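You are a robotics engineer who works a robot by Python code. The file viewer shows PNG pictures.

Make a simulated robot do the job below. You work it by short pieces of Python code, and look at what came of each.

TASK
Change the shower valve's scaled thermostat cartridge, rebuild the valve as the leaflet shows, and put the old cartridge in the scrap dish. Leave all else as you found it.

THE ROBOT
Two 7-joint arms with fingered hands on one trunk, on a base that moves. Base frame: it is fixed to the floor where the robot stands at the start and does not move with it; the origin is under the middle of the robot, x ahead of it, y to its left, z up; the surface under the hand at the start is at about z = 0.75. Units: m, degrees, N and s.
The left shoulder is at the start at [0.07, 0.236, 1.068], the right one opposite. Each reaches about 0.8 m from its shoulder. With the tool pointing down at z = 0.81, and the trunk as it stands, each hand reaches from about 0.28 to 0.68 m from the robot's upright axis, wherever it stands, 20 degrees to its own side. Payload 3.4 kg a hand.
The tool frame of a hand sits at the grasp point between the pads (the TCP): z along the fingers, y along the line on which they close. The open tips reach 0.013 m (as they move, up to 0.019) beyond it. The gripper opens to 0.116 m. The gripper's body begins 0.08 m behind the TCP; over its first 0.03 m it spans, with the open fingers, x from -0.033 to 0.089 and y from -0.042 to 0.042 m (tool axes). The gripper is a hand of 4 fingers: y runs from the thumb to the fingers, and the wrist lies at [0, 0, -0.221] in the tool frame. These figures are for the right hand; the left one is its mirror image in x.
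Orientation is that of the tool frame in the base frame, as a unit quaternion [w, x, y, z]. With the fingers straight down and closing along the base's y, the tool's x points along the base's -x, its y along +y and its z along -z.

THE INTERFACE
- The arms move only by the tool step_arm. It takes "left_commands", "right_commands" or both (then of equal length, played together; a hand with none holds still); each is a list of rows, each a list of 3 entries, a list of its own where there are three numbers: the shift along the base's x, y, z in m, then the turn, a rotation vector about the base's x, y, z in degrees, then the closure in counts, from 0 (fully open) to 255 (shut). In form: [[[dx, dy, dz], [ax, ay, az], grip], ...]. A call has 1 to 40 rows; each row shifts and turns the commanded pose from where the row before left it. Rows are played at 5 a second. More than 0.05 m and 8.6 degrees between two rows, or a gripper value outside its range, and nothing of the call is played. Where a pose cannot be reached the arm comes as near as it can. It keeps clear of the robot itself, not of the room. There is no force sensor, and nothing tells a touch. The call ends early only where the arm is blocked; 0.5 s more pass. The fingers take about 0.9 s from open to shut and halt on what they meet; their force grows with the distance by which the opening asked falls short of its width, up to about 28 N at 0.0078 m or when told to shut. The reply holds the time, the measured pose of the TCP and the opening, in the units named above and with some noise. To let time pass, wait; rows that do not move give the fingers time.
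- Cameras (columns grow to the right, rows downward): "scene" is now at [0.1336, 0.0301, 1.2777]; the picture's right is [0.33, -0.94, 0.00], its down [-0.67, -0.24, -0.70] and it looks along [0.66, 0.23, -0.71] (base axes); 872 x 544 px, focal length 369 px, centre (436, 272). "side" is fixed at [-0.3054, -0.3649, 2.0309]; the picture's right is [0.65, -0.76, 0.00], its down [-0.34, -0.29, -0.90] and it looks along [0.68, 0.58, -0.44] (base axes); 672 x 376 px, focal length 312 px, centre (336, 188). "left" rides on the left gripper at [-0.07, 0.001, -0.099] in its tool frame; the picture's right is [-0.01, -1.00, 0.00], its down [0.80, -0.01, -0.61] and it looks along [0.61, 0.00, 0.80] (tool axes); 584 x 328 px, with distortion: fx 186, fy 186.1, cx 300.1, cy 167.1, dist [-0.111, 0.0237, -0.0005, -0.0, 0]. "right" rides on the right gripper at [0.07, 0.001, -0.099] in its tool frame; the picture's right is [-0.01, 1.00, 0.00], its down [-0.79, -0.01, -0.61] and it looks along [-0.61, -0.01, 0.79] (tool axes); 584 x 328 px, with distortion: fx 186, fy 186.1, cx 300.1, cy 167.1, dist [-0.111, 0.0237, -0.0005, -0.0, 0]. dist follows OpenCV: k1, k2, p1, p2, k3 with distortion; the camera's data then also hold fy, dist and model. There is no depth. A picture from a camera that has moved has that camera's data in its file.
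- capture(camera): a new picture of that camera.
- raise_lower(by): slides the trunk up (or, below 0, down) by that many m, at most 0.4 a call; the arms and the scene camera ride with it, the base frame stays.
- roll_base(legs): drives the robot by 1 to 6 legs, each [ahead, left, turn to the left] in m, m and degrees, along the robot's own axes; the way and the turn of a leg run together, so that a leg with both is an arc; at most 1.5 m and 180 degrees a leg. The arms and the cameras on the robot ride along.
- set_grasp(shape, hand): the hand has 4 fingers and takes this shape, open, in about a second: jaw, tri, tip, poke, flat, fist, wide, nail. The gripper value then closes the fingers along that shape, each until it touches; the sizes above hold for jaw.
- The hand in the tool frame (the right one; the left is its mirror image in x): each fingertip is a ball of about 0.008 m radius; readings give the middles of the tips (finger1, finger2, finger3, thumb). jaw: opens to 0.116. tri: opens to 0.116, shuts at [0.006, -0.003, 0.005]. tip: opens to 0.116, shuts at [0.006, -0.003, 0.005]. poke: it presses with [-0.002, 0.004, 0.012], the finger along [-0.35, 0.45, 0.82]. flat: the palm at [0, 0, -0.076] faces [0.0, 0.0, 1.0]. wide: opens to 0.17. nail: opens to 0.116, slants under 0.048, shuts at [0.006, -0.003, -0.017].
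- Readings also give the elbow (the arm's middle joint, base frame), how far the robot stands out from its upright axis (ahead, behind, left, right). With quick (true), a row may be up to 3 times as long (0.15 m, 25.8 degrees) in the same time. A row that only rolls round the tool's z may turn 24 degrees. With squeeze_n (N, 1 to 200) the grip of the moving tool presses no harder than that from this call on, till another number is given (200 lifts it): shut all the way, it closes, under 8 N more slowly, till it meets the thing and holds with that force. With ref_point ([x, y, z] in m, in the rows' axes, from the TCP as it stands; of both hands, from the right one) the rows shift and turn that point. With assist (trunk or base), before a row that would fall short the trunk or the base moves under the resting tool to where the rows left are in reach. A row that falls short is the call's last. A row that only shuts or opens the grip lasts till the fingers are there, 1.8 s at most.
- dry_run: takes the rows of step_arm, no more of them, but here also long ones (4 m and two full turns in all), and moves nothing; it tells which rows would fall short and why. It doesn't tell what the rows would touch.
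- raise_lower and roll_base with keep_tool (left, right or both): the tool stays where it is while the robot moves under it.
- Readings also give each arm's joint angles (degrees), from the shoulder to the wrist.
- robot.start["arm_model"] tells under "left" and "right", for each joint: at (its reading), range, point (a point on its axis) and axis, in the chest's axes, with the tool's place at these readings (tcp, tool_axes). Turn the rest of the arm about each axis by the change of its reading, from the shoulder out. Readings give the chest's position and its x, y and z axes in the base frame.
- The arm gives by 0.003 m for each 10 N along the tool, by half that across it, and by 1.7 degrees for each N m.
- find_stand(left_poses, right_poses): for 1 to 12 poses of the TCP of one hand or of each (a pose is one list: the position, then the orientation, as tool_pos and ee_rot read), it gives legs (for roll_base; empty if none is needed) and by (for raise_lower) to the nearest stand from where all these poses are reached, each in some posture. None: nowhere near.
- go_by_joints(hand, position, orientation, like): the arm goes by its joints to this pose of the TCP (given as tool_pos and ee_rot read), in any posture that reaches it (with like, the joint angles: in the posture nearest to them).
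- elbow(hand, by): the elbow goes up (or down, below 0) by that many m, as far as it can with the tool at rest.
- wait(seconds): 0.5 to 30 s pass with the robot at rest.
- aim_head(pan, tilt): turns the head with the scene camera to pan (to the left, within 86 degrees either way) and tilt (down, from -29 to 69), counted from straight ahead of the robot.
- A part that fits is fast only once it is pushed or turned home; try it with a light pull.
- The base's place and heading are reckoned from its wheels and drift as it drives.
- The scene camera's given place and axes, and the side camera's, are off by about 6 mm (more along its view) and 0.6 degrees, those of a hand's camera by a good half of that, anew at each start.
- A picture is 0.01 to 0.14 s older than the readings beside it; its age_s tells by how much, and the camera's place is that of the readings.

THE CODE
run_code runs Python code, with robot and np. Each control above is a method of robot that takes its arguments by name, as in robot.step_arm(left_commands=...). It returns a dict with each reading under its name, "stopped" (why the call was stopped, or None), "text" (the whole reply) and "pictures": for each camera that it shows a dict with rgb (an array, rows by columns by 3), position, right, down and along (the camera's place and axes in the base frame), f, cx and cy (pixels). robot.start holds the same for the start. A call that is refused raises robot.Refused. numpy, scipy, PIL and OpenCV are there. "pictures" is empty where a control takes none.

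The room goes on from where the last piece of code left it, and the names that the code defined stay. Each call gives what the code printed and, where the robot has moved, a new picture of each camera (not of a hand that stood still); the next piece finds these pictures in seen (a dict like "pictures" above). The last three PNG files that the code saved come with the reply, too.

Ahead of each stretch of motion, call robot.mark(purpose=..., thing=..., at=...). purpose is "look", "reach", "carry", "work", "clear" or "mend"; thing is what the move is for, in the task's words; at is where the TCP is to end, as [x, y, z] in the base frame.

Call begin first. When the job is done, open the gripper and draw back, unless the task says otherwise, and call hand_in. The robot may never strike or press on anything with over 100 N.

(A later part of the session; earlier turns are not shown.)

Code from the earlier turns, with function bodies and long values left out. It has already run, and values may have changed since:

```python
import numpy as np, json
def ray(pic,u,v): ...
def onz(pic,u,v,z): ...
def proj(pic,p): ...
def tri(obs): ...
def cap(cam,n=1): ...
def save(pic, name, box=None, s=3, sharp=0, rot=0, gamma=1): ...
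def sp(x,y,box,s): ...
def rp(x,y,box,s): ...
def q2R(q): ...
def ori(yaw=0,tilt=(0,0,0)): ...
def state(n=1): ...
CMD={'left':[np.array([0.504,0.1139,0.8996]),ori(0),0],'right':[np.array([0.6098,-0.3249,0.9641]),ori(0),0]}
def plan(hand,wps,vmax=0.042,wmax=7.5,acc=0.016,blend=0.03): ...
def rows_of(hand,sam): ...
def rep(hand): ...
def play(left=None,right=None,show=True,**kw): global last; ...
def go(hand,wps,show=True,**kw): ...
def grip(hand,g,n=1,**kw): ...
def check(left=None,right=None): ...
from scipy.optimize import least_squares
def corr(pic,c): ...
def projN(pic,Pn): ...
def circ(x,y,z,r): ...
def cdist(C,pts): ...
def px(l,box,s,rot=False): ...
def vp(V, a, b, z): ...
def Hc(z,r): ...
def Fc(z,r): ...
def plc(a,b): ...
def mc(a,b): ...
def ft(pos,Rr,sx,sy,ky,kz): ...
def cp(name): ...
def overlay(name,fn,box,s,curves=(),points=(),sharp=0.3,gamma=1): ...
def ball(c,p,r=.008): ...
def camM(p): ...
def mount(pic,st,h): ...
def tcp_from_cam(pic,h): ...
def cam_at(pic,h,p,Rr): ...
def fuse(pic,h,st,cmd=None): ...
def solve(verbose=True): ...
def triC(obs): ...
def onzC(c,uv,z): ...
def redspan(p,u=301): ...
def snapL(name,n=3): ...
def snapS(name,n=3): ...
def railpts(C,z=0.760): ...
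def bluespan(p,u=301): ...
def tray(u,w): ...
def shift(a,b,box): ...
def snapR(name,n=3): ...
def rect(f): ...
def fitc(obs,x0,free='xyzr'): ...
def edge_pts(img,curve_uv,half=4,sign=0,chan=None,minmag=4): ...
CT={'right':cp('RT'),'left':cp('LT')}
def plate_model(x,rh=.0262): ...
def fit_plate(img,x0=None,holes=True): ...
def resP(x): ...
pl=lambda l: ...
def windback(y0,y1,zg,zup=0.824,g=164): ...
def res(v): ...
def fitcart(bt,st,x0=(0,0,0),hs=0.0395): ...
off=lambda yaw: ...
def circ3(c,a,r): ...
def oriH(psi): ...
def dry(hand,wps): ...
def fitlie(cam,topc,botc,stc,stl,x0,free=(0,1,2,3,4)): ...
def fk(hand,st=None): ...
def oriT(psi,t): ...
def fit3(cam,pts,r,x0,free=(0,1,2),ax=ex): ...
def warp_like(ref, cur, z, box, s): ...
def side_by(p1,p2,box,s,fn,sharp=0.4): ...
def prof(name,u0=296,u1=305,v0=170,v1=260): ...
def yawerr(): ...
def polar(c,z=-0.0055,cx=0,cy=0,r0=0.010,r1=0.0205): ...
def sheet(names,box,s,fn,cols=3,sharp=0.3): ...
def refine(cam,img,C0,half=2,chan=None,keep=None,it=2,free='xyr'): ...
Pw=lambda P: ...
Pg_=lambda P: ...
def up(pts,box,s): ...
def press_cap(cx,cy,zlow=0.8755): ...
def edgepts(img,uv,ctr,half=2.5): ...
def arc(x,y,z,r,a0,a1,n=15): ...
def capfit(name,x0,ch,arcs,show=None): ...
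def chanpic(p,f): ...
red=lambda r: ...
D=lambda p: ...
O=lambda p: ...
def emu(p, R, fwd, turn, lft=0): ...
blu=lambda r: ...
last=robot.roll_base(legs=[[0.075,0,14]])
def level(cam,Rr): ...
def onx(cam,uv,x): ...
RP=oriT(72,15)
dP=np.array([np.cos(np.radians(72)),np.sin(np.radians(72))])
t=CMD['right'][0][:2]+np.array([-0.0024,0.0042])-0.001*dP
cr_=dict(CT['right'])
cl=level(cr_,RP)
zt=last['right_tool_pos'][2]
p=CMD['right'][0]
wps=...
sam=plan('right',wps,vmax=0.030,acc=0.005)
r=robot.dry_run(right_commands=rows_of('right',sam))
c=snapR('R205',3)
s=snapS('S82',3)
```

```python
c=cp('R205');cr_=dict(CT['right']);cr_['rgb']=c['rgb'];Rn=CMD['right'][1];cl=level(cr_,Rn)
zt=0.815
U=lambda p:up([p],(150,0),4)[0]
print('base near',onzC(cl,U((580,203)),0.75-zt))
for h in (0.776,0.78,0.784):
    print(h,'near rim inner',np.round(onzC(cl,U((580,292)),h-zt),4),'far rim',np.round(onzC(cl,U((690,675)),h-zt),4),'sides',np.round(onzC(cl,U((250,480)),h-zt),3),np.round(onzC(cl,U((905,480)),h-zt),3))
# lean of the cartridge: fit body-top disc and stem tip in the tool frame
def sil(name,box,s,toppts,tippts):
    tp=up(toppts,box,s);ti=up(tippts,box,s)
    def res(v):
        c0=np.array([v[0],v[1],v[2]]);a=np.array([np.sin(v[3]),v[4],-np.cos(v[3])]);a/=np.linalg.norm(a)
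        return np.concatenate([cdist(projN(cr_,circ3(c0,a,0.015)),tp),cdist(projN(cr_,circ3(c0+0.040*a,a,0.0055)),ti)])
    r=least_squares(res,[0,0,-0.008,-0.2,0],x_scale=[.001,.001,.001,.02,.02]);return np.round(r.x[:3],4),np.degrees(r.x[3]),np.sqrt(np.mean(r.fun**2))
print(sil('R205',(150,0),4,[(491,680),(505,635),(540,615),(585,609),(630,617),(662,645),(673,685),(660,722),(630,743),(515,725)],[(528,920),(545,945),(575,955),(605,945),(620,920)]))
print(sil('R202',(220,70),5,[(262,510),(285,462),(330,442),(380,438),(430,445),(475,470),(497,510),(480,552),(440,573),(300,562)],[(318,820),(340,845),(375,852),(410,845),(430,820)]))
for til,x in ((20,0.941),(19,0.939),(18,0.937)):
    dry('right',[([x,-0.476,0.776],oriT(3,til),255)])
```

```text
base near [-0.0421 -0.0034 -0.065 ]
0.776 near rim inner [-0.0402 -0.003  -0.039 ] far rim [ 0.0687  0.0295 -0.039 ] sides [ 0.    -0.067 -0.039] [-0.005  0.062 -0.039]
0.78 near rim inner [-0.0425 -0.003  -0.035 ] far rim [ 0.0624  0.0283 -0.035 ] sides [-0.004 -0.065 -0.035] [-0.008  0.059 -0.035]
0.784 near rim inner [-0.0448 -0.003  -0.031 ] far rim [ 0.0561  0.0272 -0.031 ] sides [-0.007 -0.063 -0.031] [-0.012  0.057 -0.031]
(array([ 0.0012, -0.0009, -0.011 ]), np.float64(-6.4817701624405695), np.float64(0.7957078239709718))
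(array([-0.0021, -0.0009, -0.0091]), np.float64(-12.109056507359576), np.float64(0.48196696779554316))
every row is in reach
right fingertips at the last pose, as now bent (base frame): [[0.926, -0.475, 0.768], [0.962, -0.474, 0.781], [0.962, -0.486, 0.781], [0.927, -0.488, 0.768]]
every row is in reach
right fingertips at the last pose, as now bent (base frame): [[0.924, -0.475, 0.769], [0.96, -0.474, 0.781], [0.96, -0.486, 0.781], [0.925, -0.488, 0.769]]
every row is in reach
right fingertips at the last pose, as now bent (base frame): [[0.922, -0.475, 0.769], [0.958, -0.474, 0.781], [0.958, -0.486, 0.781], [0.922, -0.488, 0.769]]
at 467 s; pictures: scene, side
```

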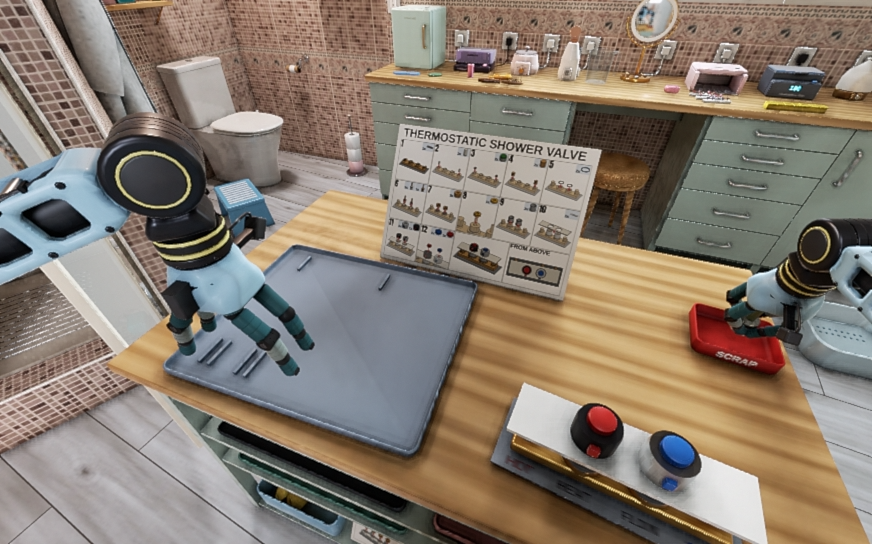

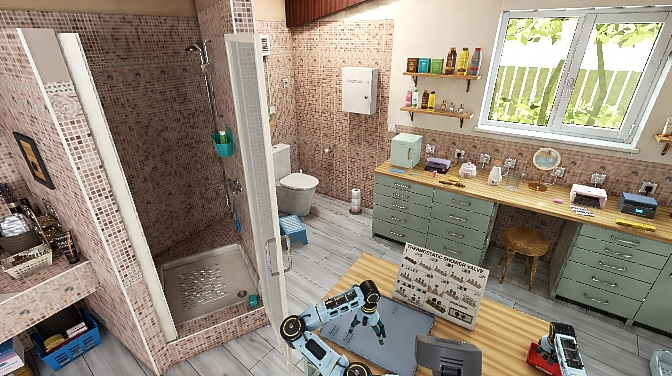

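```python
go('right',[dict(p=[0.939,-0.477,0.79],R=oriT(3,19),v=0.009,b=0.003),dict(p=[0.939,-0.477,0.7755],v=0.004)],acc=0.004)
c=snapR('R206',3);s=snapS('S83',3)
sheet(['R205','R206'],(235,90,355,260),4,'r.png',2)
save(c,'r2.png',(130,0,470,260),3.5,sharp=0.3,gamma=0.8)
save(s,'s.png',(660,240,840,400),6,sharp=0.4)
print(shift(cp('R205'),cp('R206'),(270,150,325,245)))
```

```text
right t 468.8 pos [ 0.9412 -0.4801  0.7796] err mm [ 2.2 -3.1  4.1] rot err [-0.1  -0.    0.35] w 0.0045 g 255 stopped None
   tips [[0.0195, 0.0059, 0.003], [-0.0188, 0.0047, 0.0037], [-0.0193, -0.0069, 0.0031], [0.0181, -0.0072, 0.0032]] j [76.1, 31.7, -71.0, 34.8, 69.3, -68.2, -76.2] chest z 1.066
(array([-0.5003,  1.489 ], dtype=float32), 0.709)
at 469 s; pictures: scene, right, side, r.png, r2.png, s.png
```

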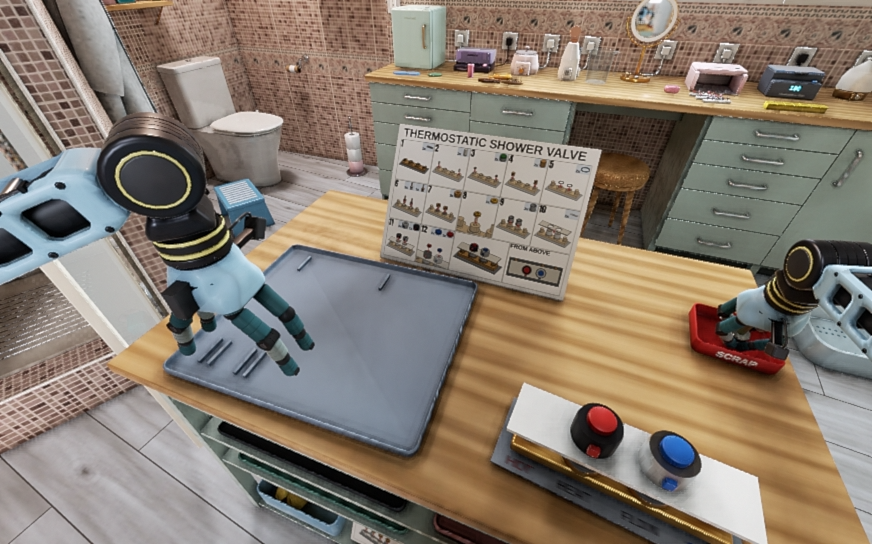

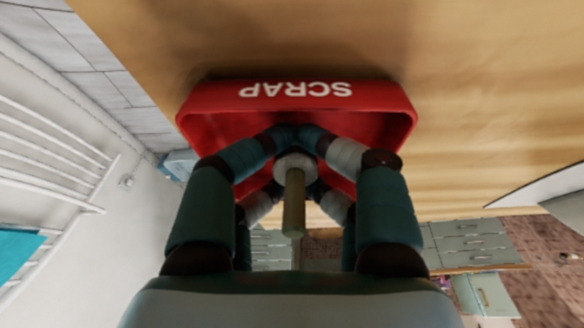

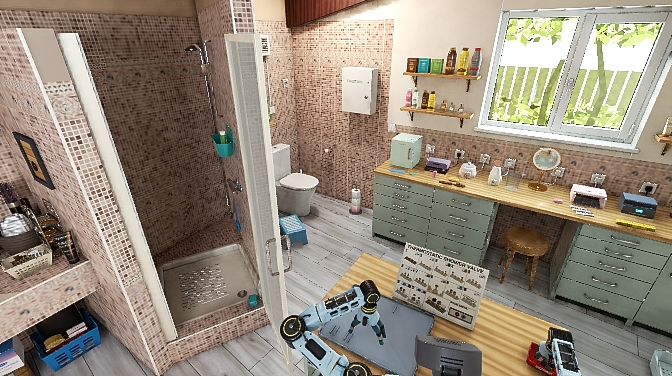

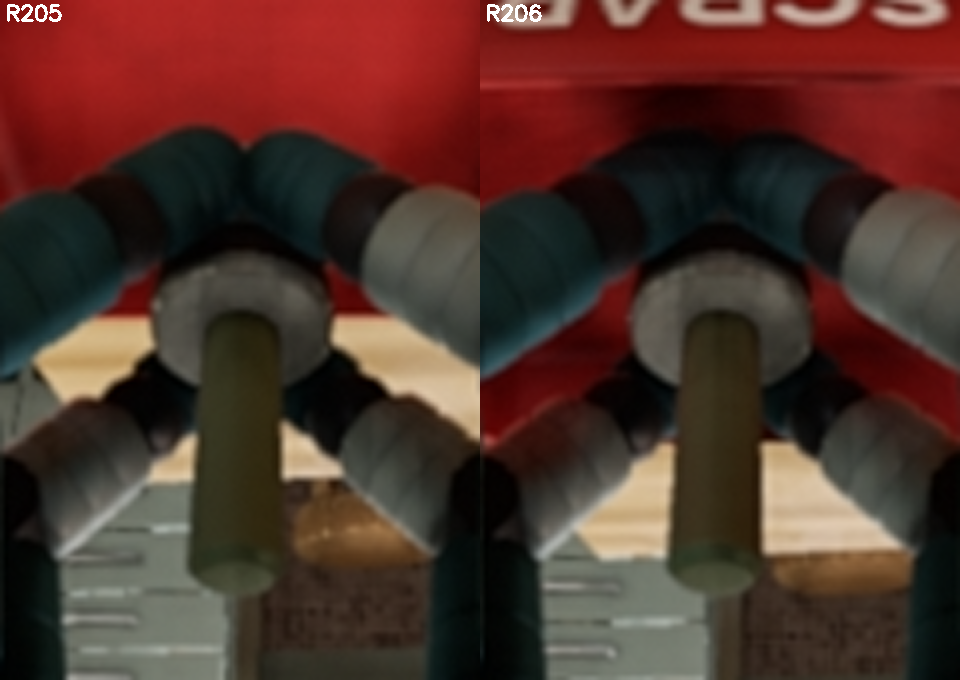

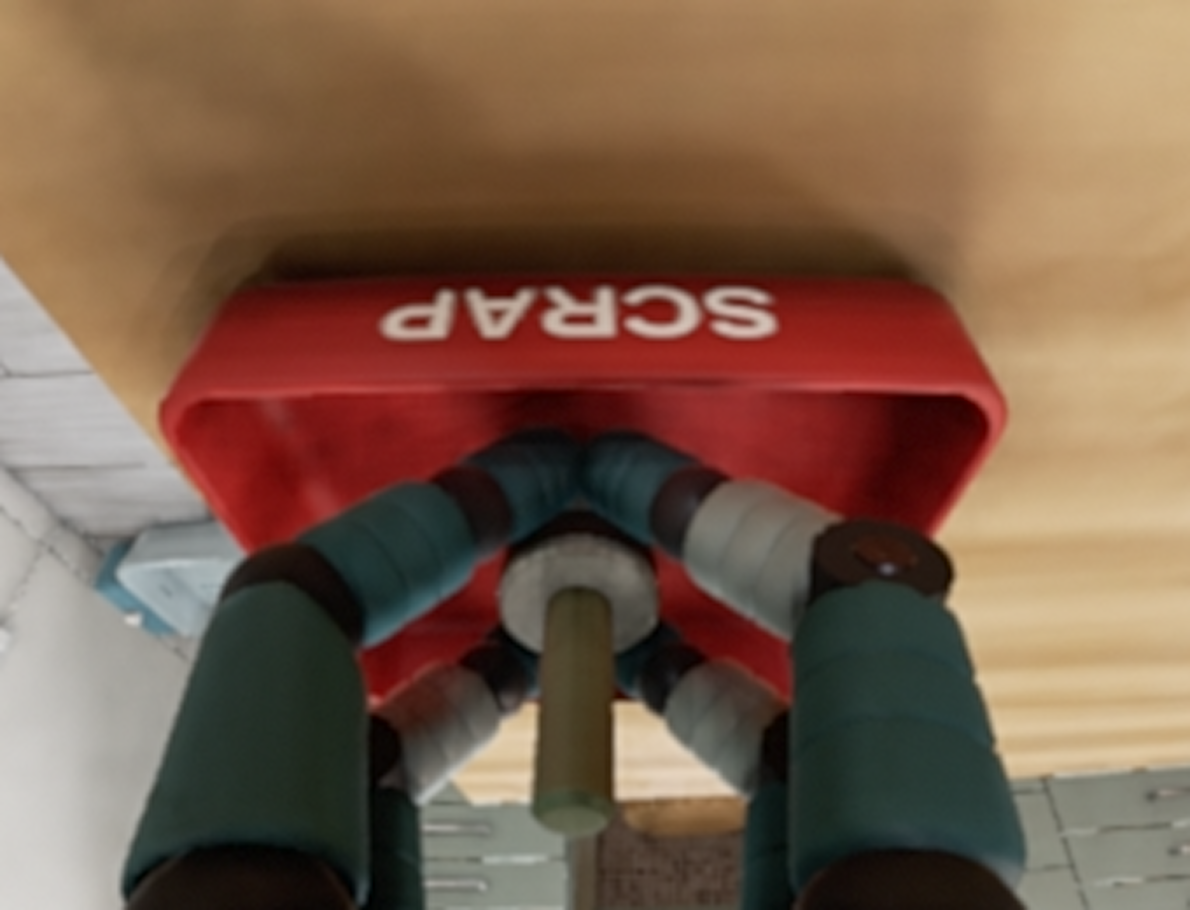

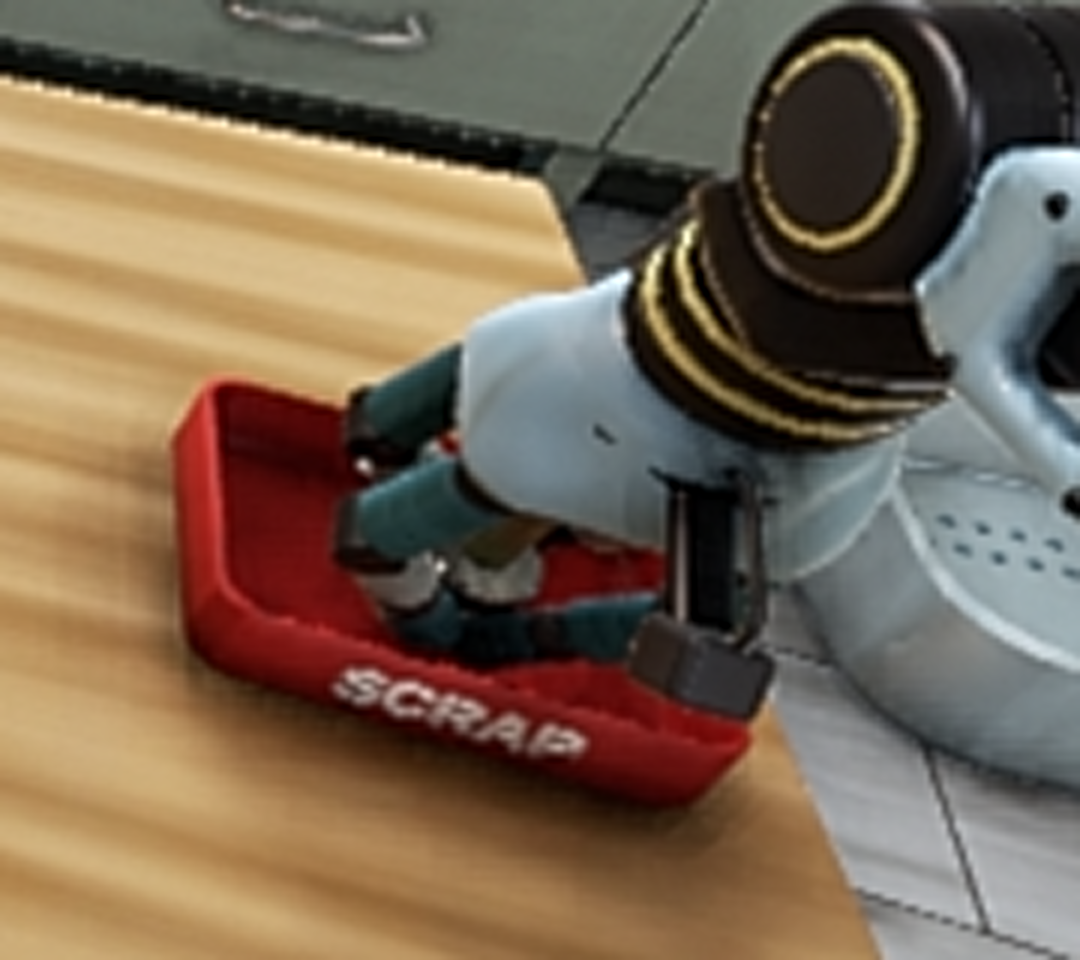

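```python
p,Rn,_=CMD['right']
q=p-np.array([0,0,0.0018])
play(right=[(p-np.array([0,0,0.001]),Rn,255),(q,Rn,255),(q,Rn,255)])
robot.mark(purpose='clear',thing='old cartridge',at=[0.80,-0.50,0.95])
grip('right',185)
c=snapR('R207',3);s=snapS('S84',3)
sheet(['R202','R206','R207'],(235,90,355,260),4,'r.png',3)
save(s,'s.png',(660,240,840,400),6,sharp=0.4)
```

```text
right t 469.9 pos [ 0.9411 -0.4801  0.7791] err mm [ 2.1 -3.1  5.4] rot err [-0.09 -0.12  0.35] w 0.0045 g 255 stopped None
   tips [[0.0195, 0.0059, 0.003], [-0.0188, 0.0047, 0.0037], [-0.0193, -0.0069, 0.0031], [0.0181, -0.0072, 0.0032]] j [76.1, 31.4, -71.0, 34.1, 69.3, -68.0, -76.5] chest z 1.0661
right t 471.2 pos [ 0.9416 -0.4817  0.7753] err mm [ 2.6 -4.7  1.6] rot err [-0.19 -0.12  0.22] w 0.032 g 185 stopped None
   tips [[0.0187, 0.0251, 0.0048], [-0.0189, 0.0244, 0.0039], [-0.019, -0.0244, 0.0047], [0.0178, -0.0242, 0.0051]] j [75.9, 31.2, -71.0, 33.7, 69.3, -67.7, -76.7] chest z 1.065
at 471 s; pictures: scene, right, side, r.png, s.png
```

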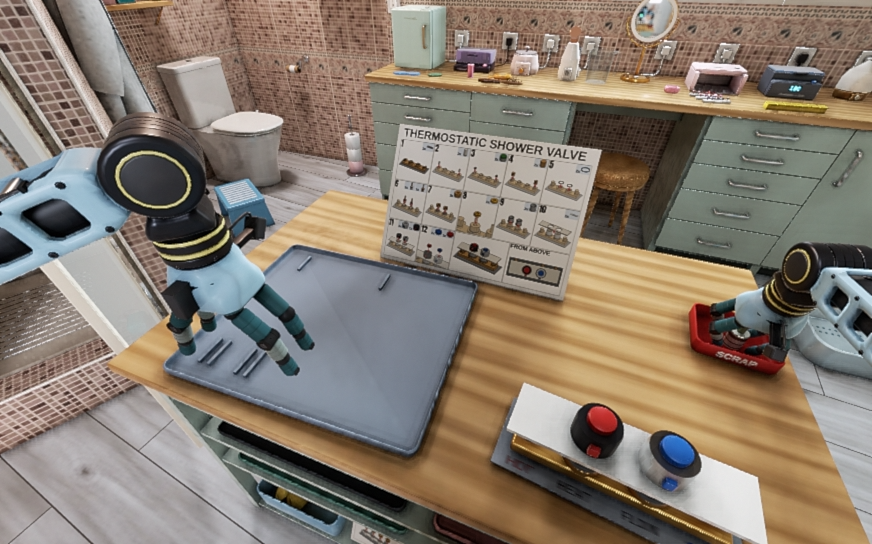

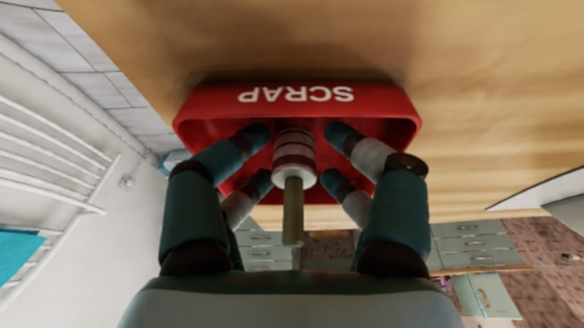

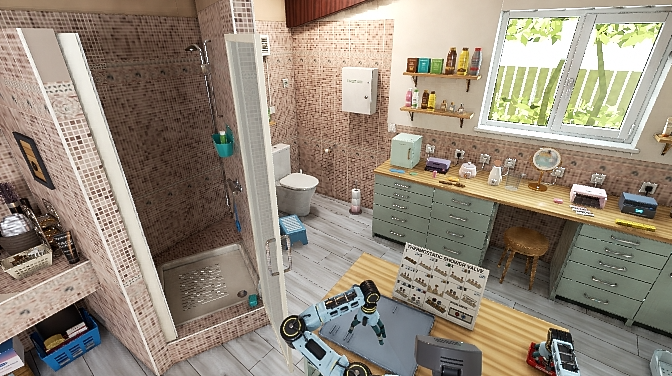

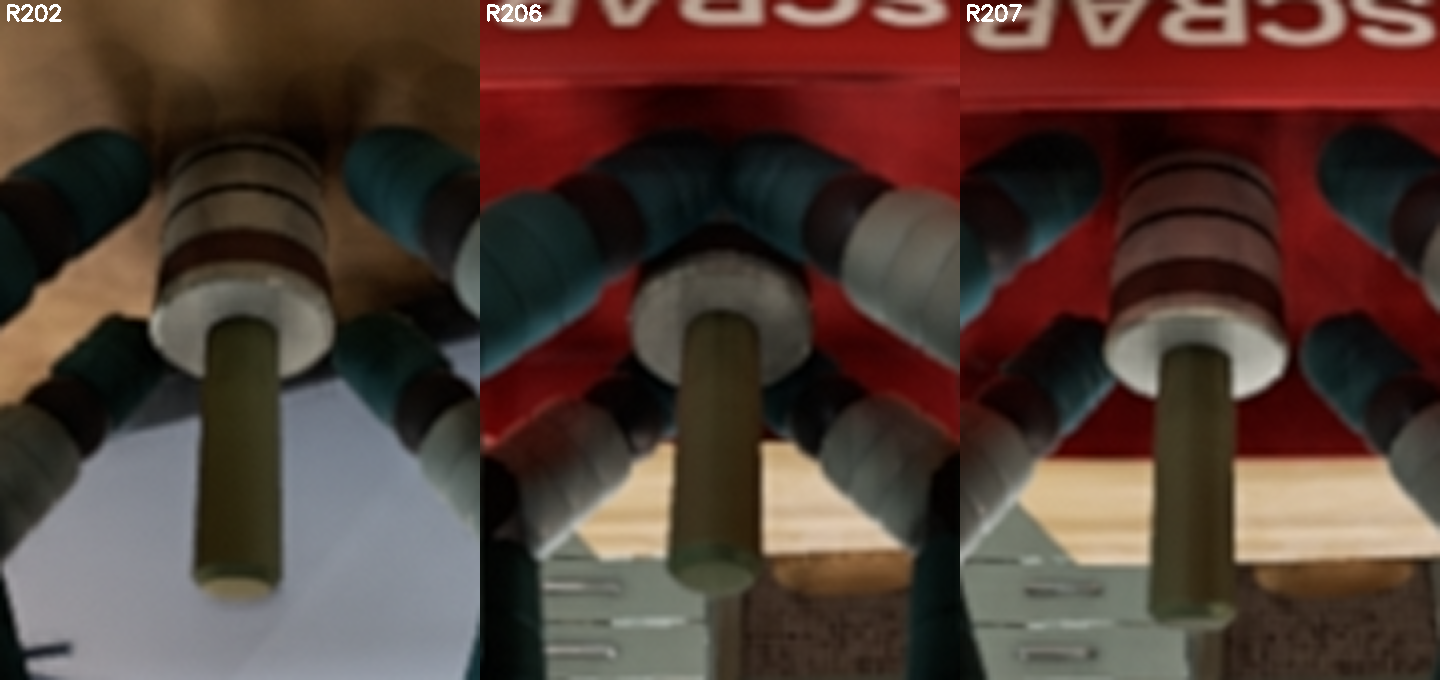

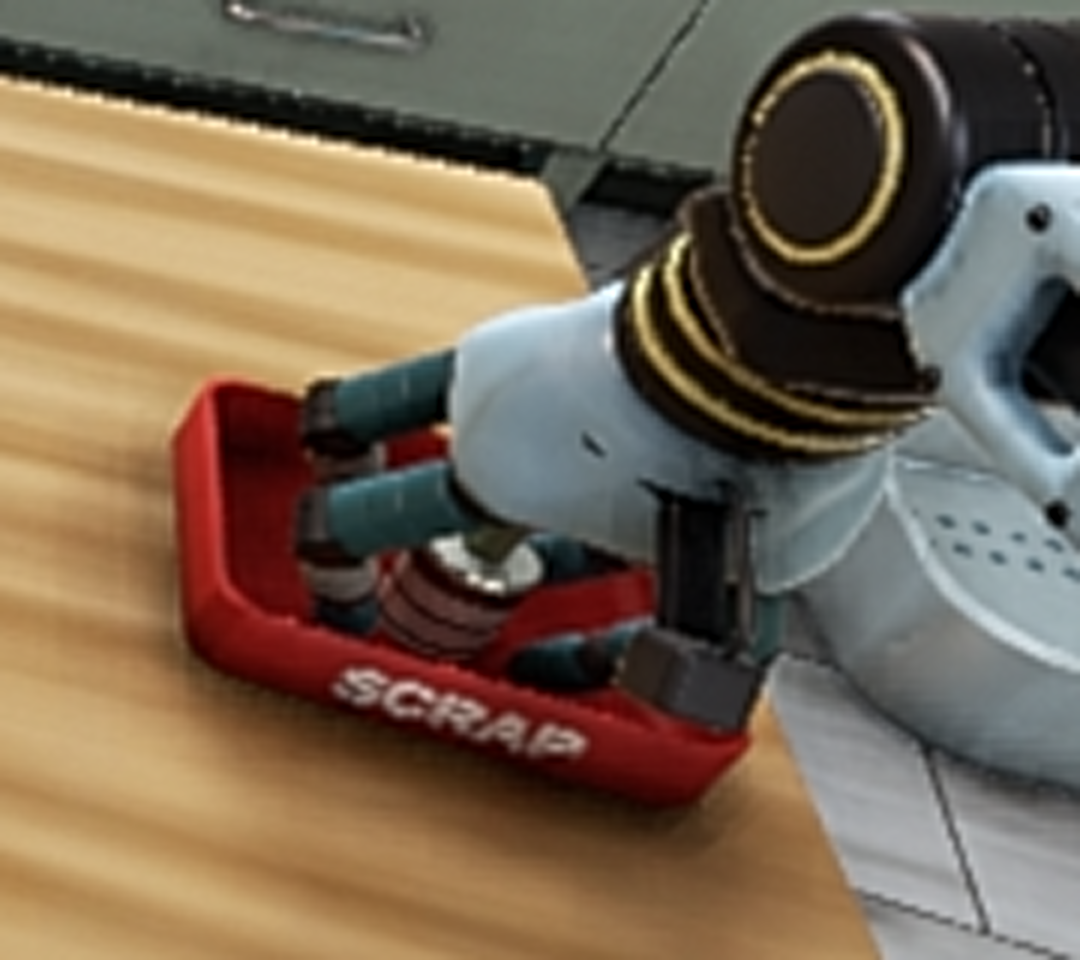

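```python
p=CMD['right'][0]
robot.mark(purpose='clear',thing='old cartridge',at=[0.70,-0.60,0.95])
wps=[dict(p=[p[0],p[1],0.81],g=175,v=0.014,b=0.005),dict(p=[p[0]-0.002,p[1],0.885],g=120,v=0.025,b=0.02),dict(p=[0.70,-0.60,0.95],R=oriT(15,5),g=0)]
sam=plan('right',wps,vmax=0.042,acc=0.012)
r=robot.dry_run(right_commands=rows_of('right',sam));print(r['text'][:300])
assert 'every row is in reach' in r['text']
play(right=sam)
s=snapS('S85',6)
save(s,'s.png',(470,270,820,530),4,sharp=0.4)
c=snapR('R208',3);save(c,'r.png',None,2.3,gamma=0.8)
side_by({'rgb':robot.start['pictures']['side']['rgb']},cap('side',2),(260,170,672,376),1.75,'side.png')
```

```text
every row is in reach
right fingertips at the last pose, as now bent (base frame): [[0.678, -0.585, 0.945], [0.714, -0.576, 0.949], [0.727, -0.622, 0.948], [0.692, -0.632, 0.945]]
right t 475.4 pos [ 0.7024 -0.6042  0.9524] err mm [ 2.4 -4.2  2.4] rot err [-0.2  -0.    0.18] w 0.1157 g 0 stopped None
   tips [[0.0194, 0.0661, 0.005], [-0.0191, 0.0664, 0.0044], [-0.0193, -0.0661, 0.005], [0.0182, -0.0664, 0.0053]] j [82.9, 84.2, -63.5, 101.1, 91.5, -104.5, -73.7] chest z 1.0659
at 475 s; pictures: scene, right, side, s.png, r.png, side.png
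```

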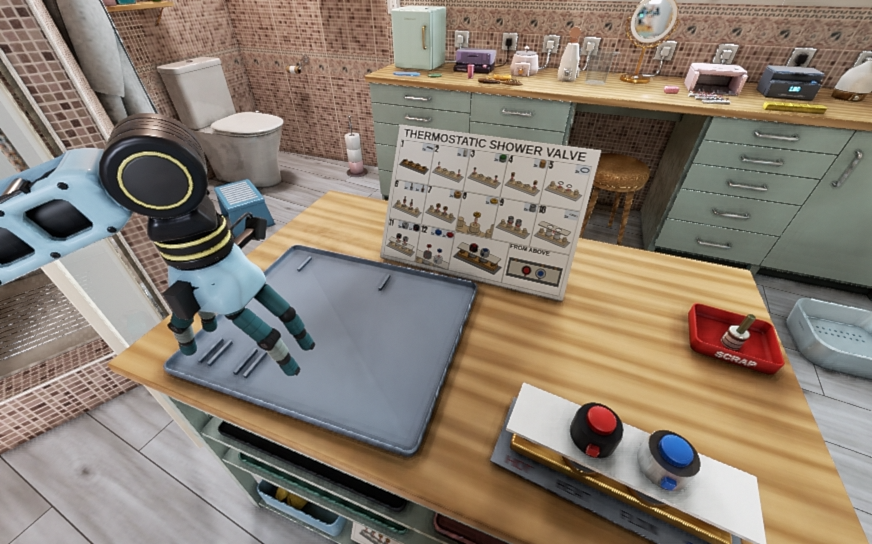

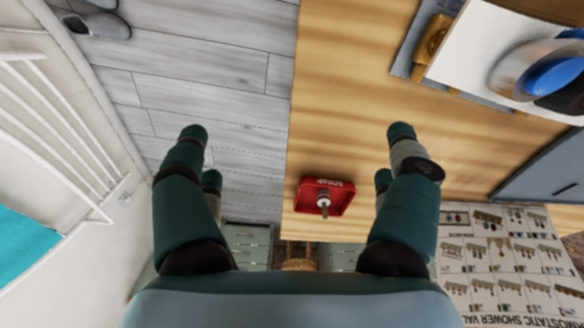

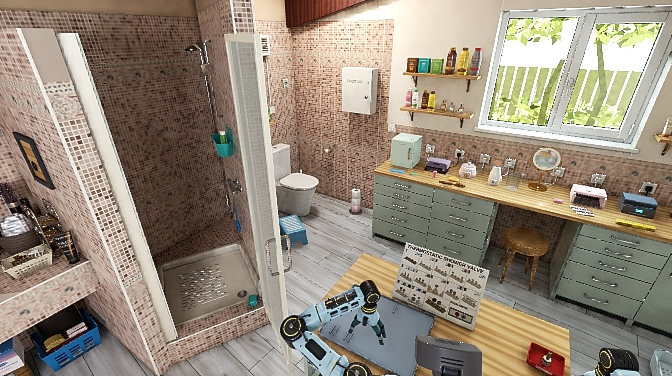

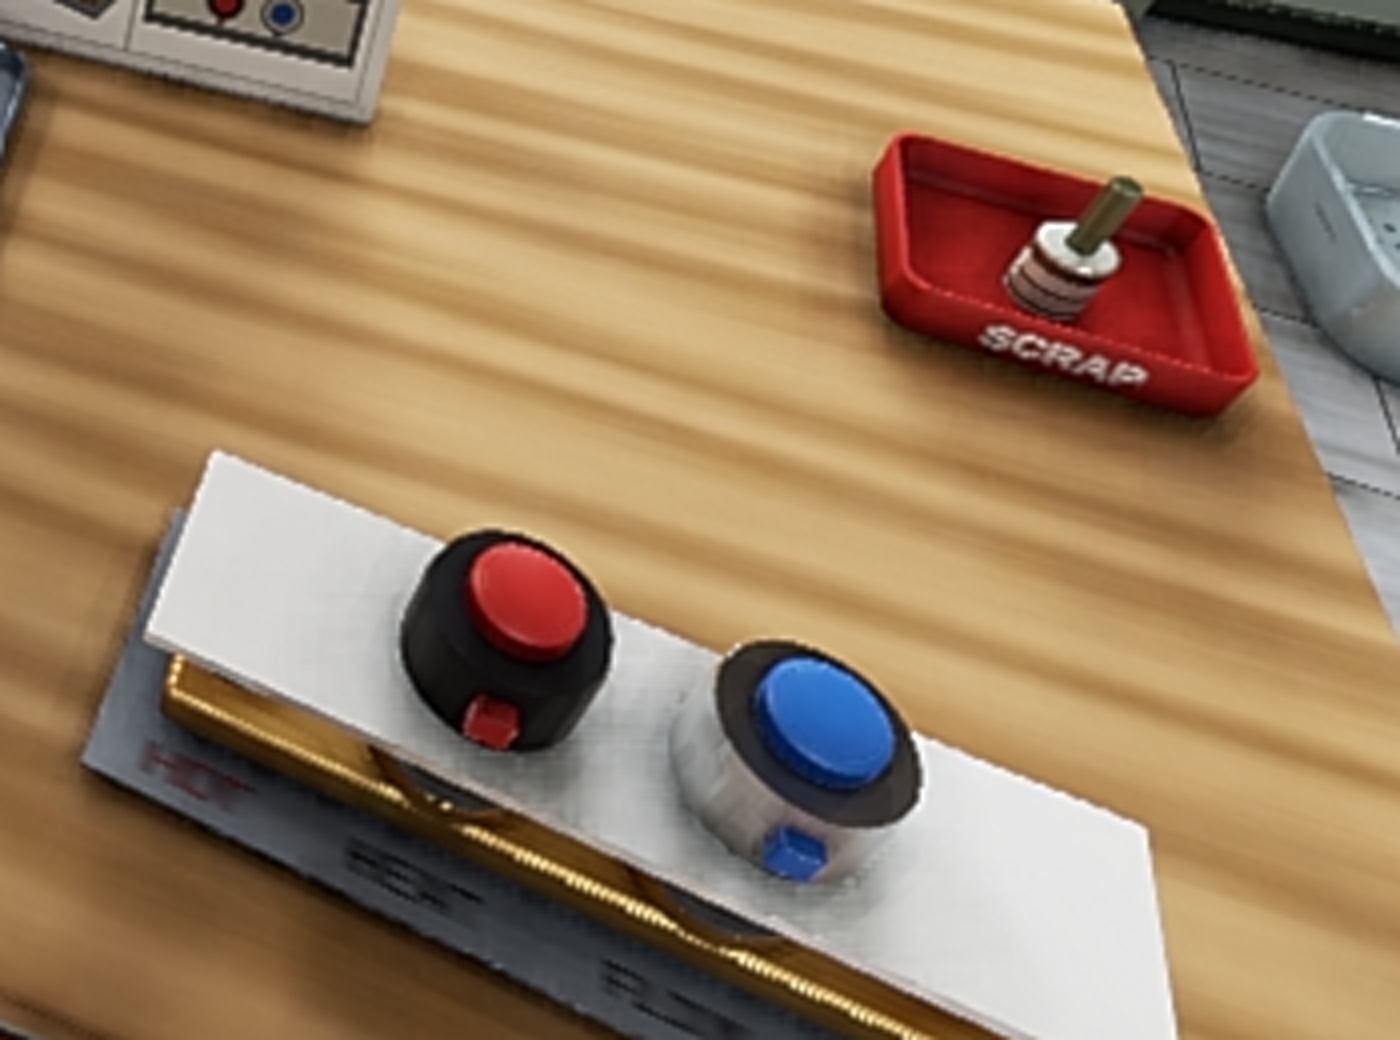

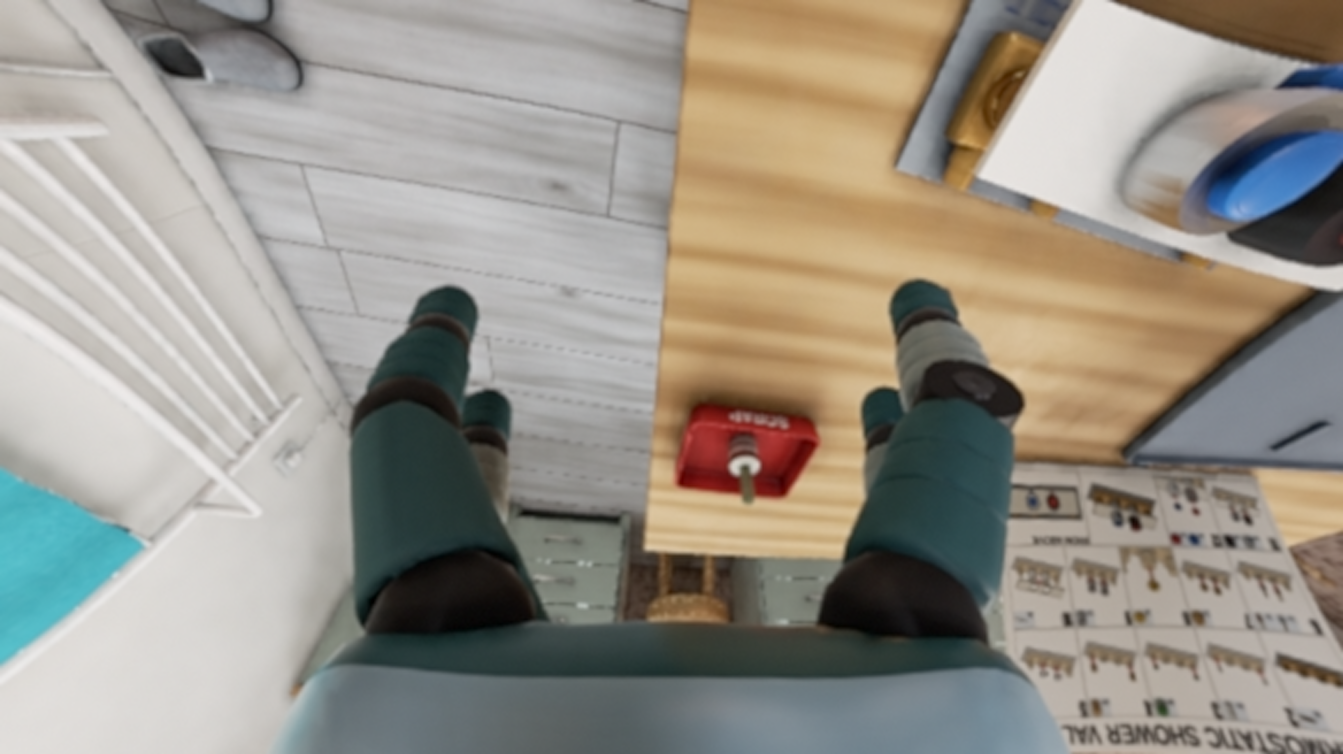

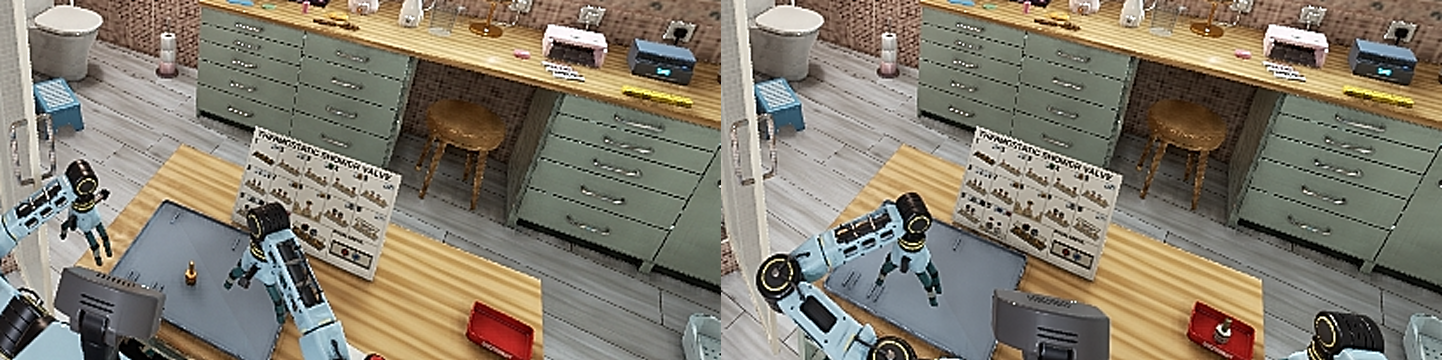

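Request:
hand_in()

```text
Handed in.
```

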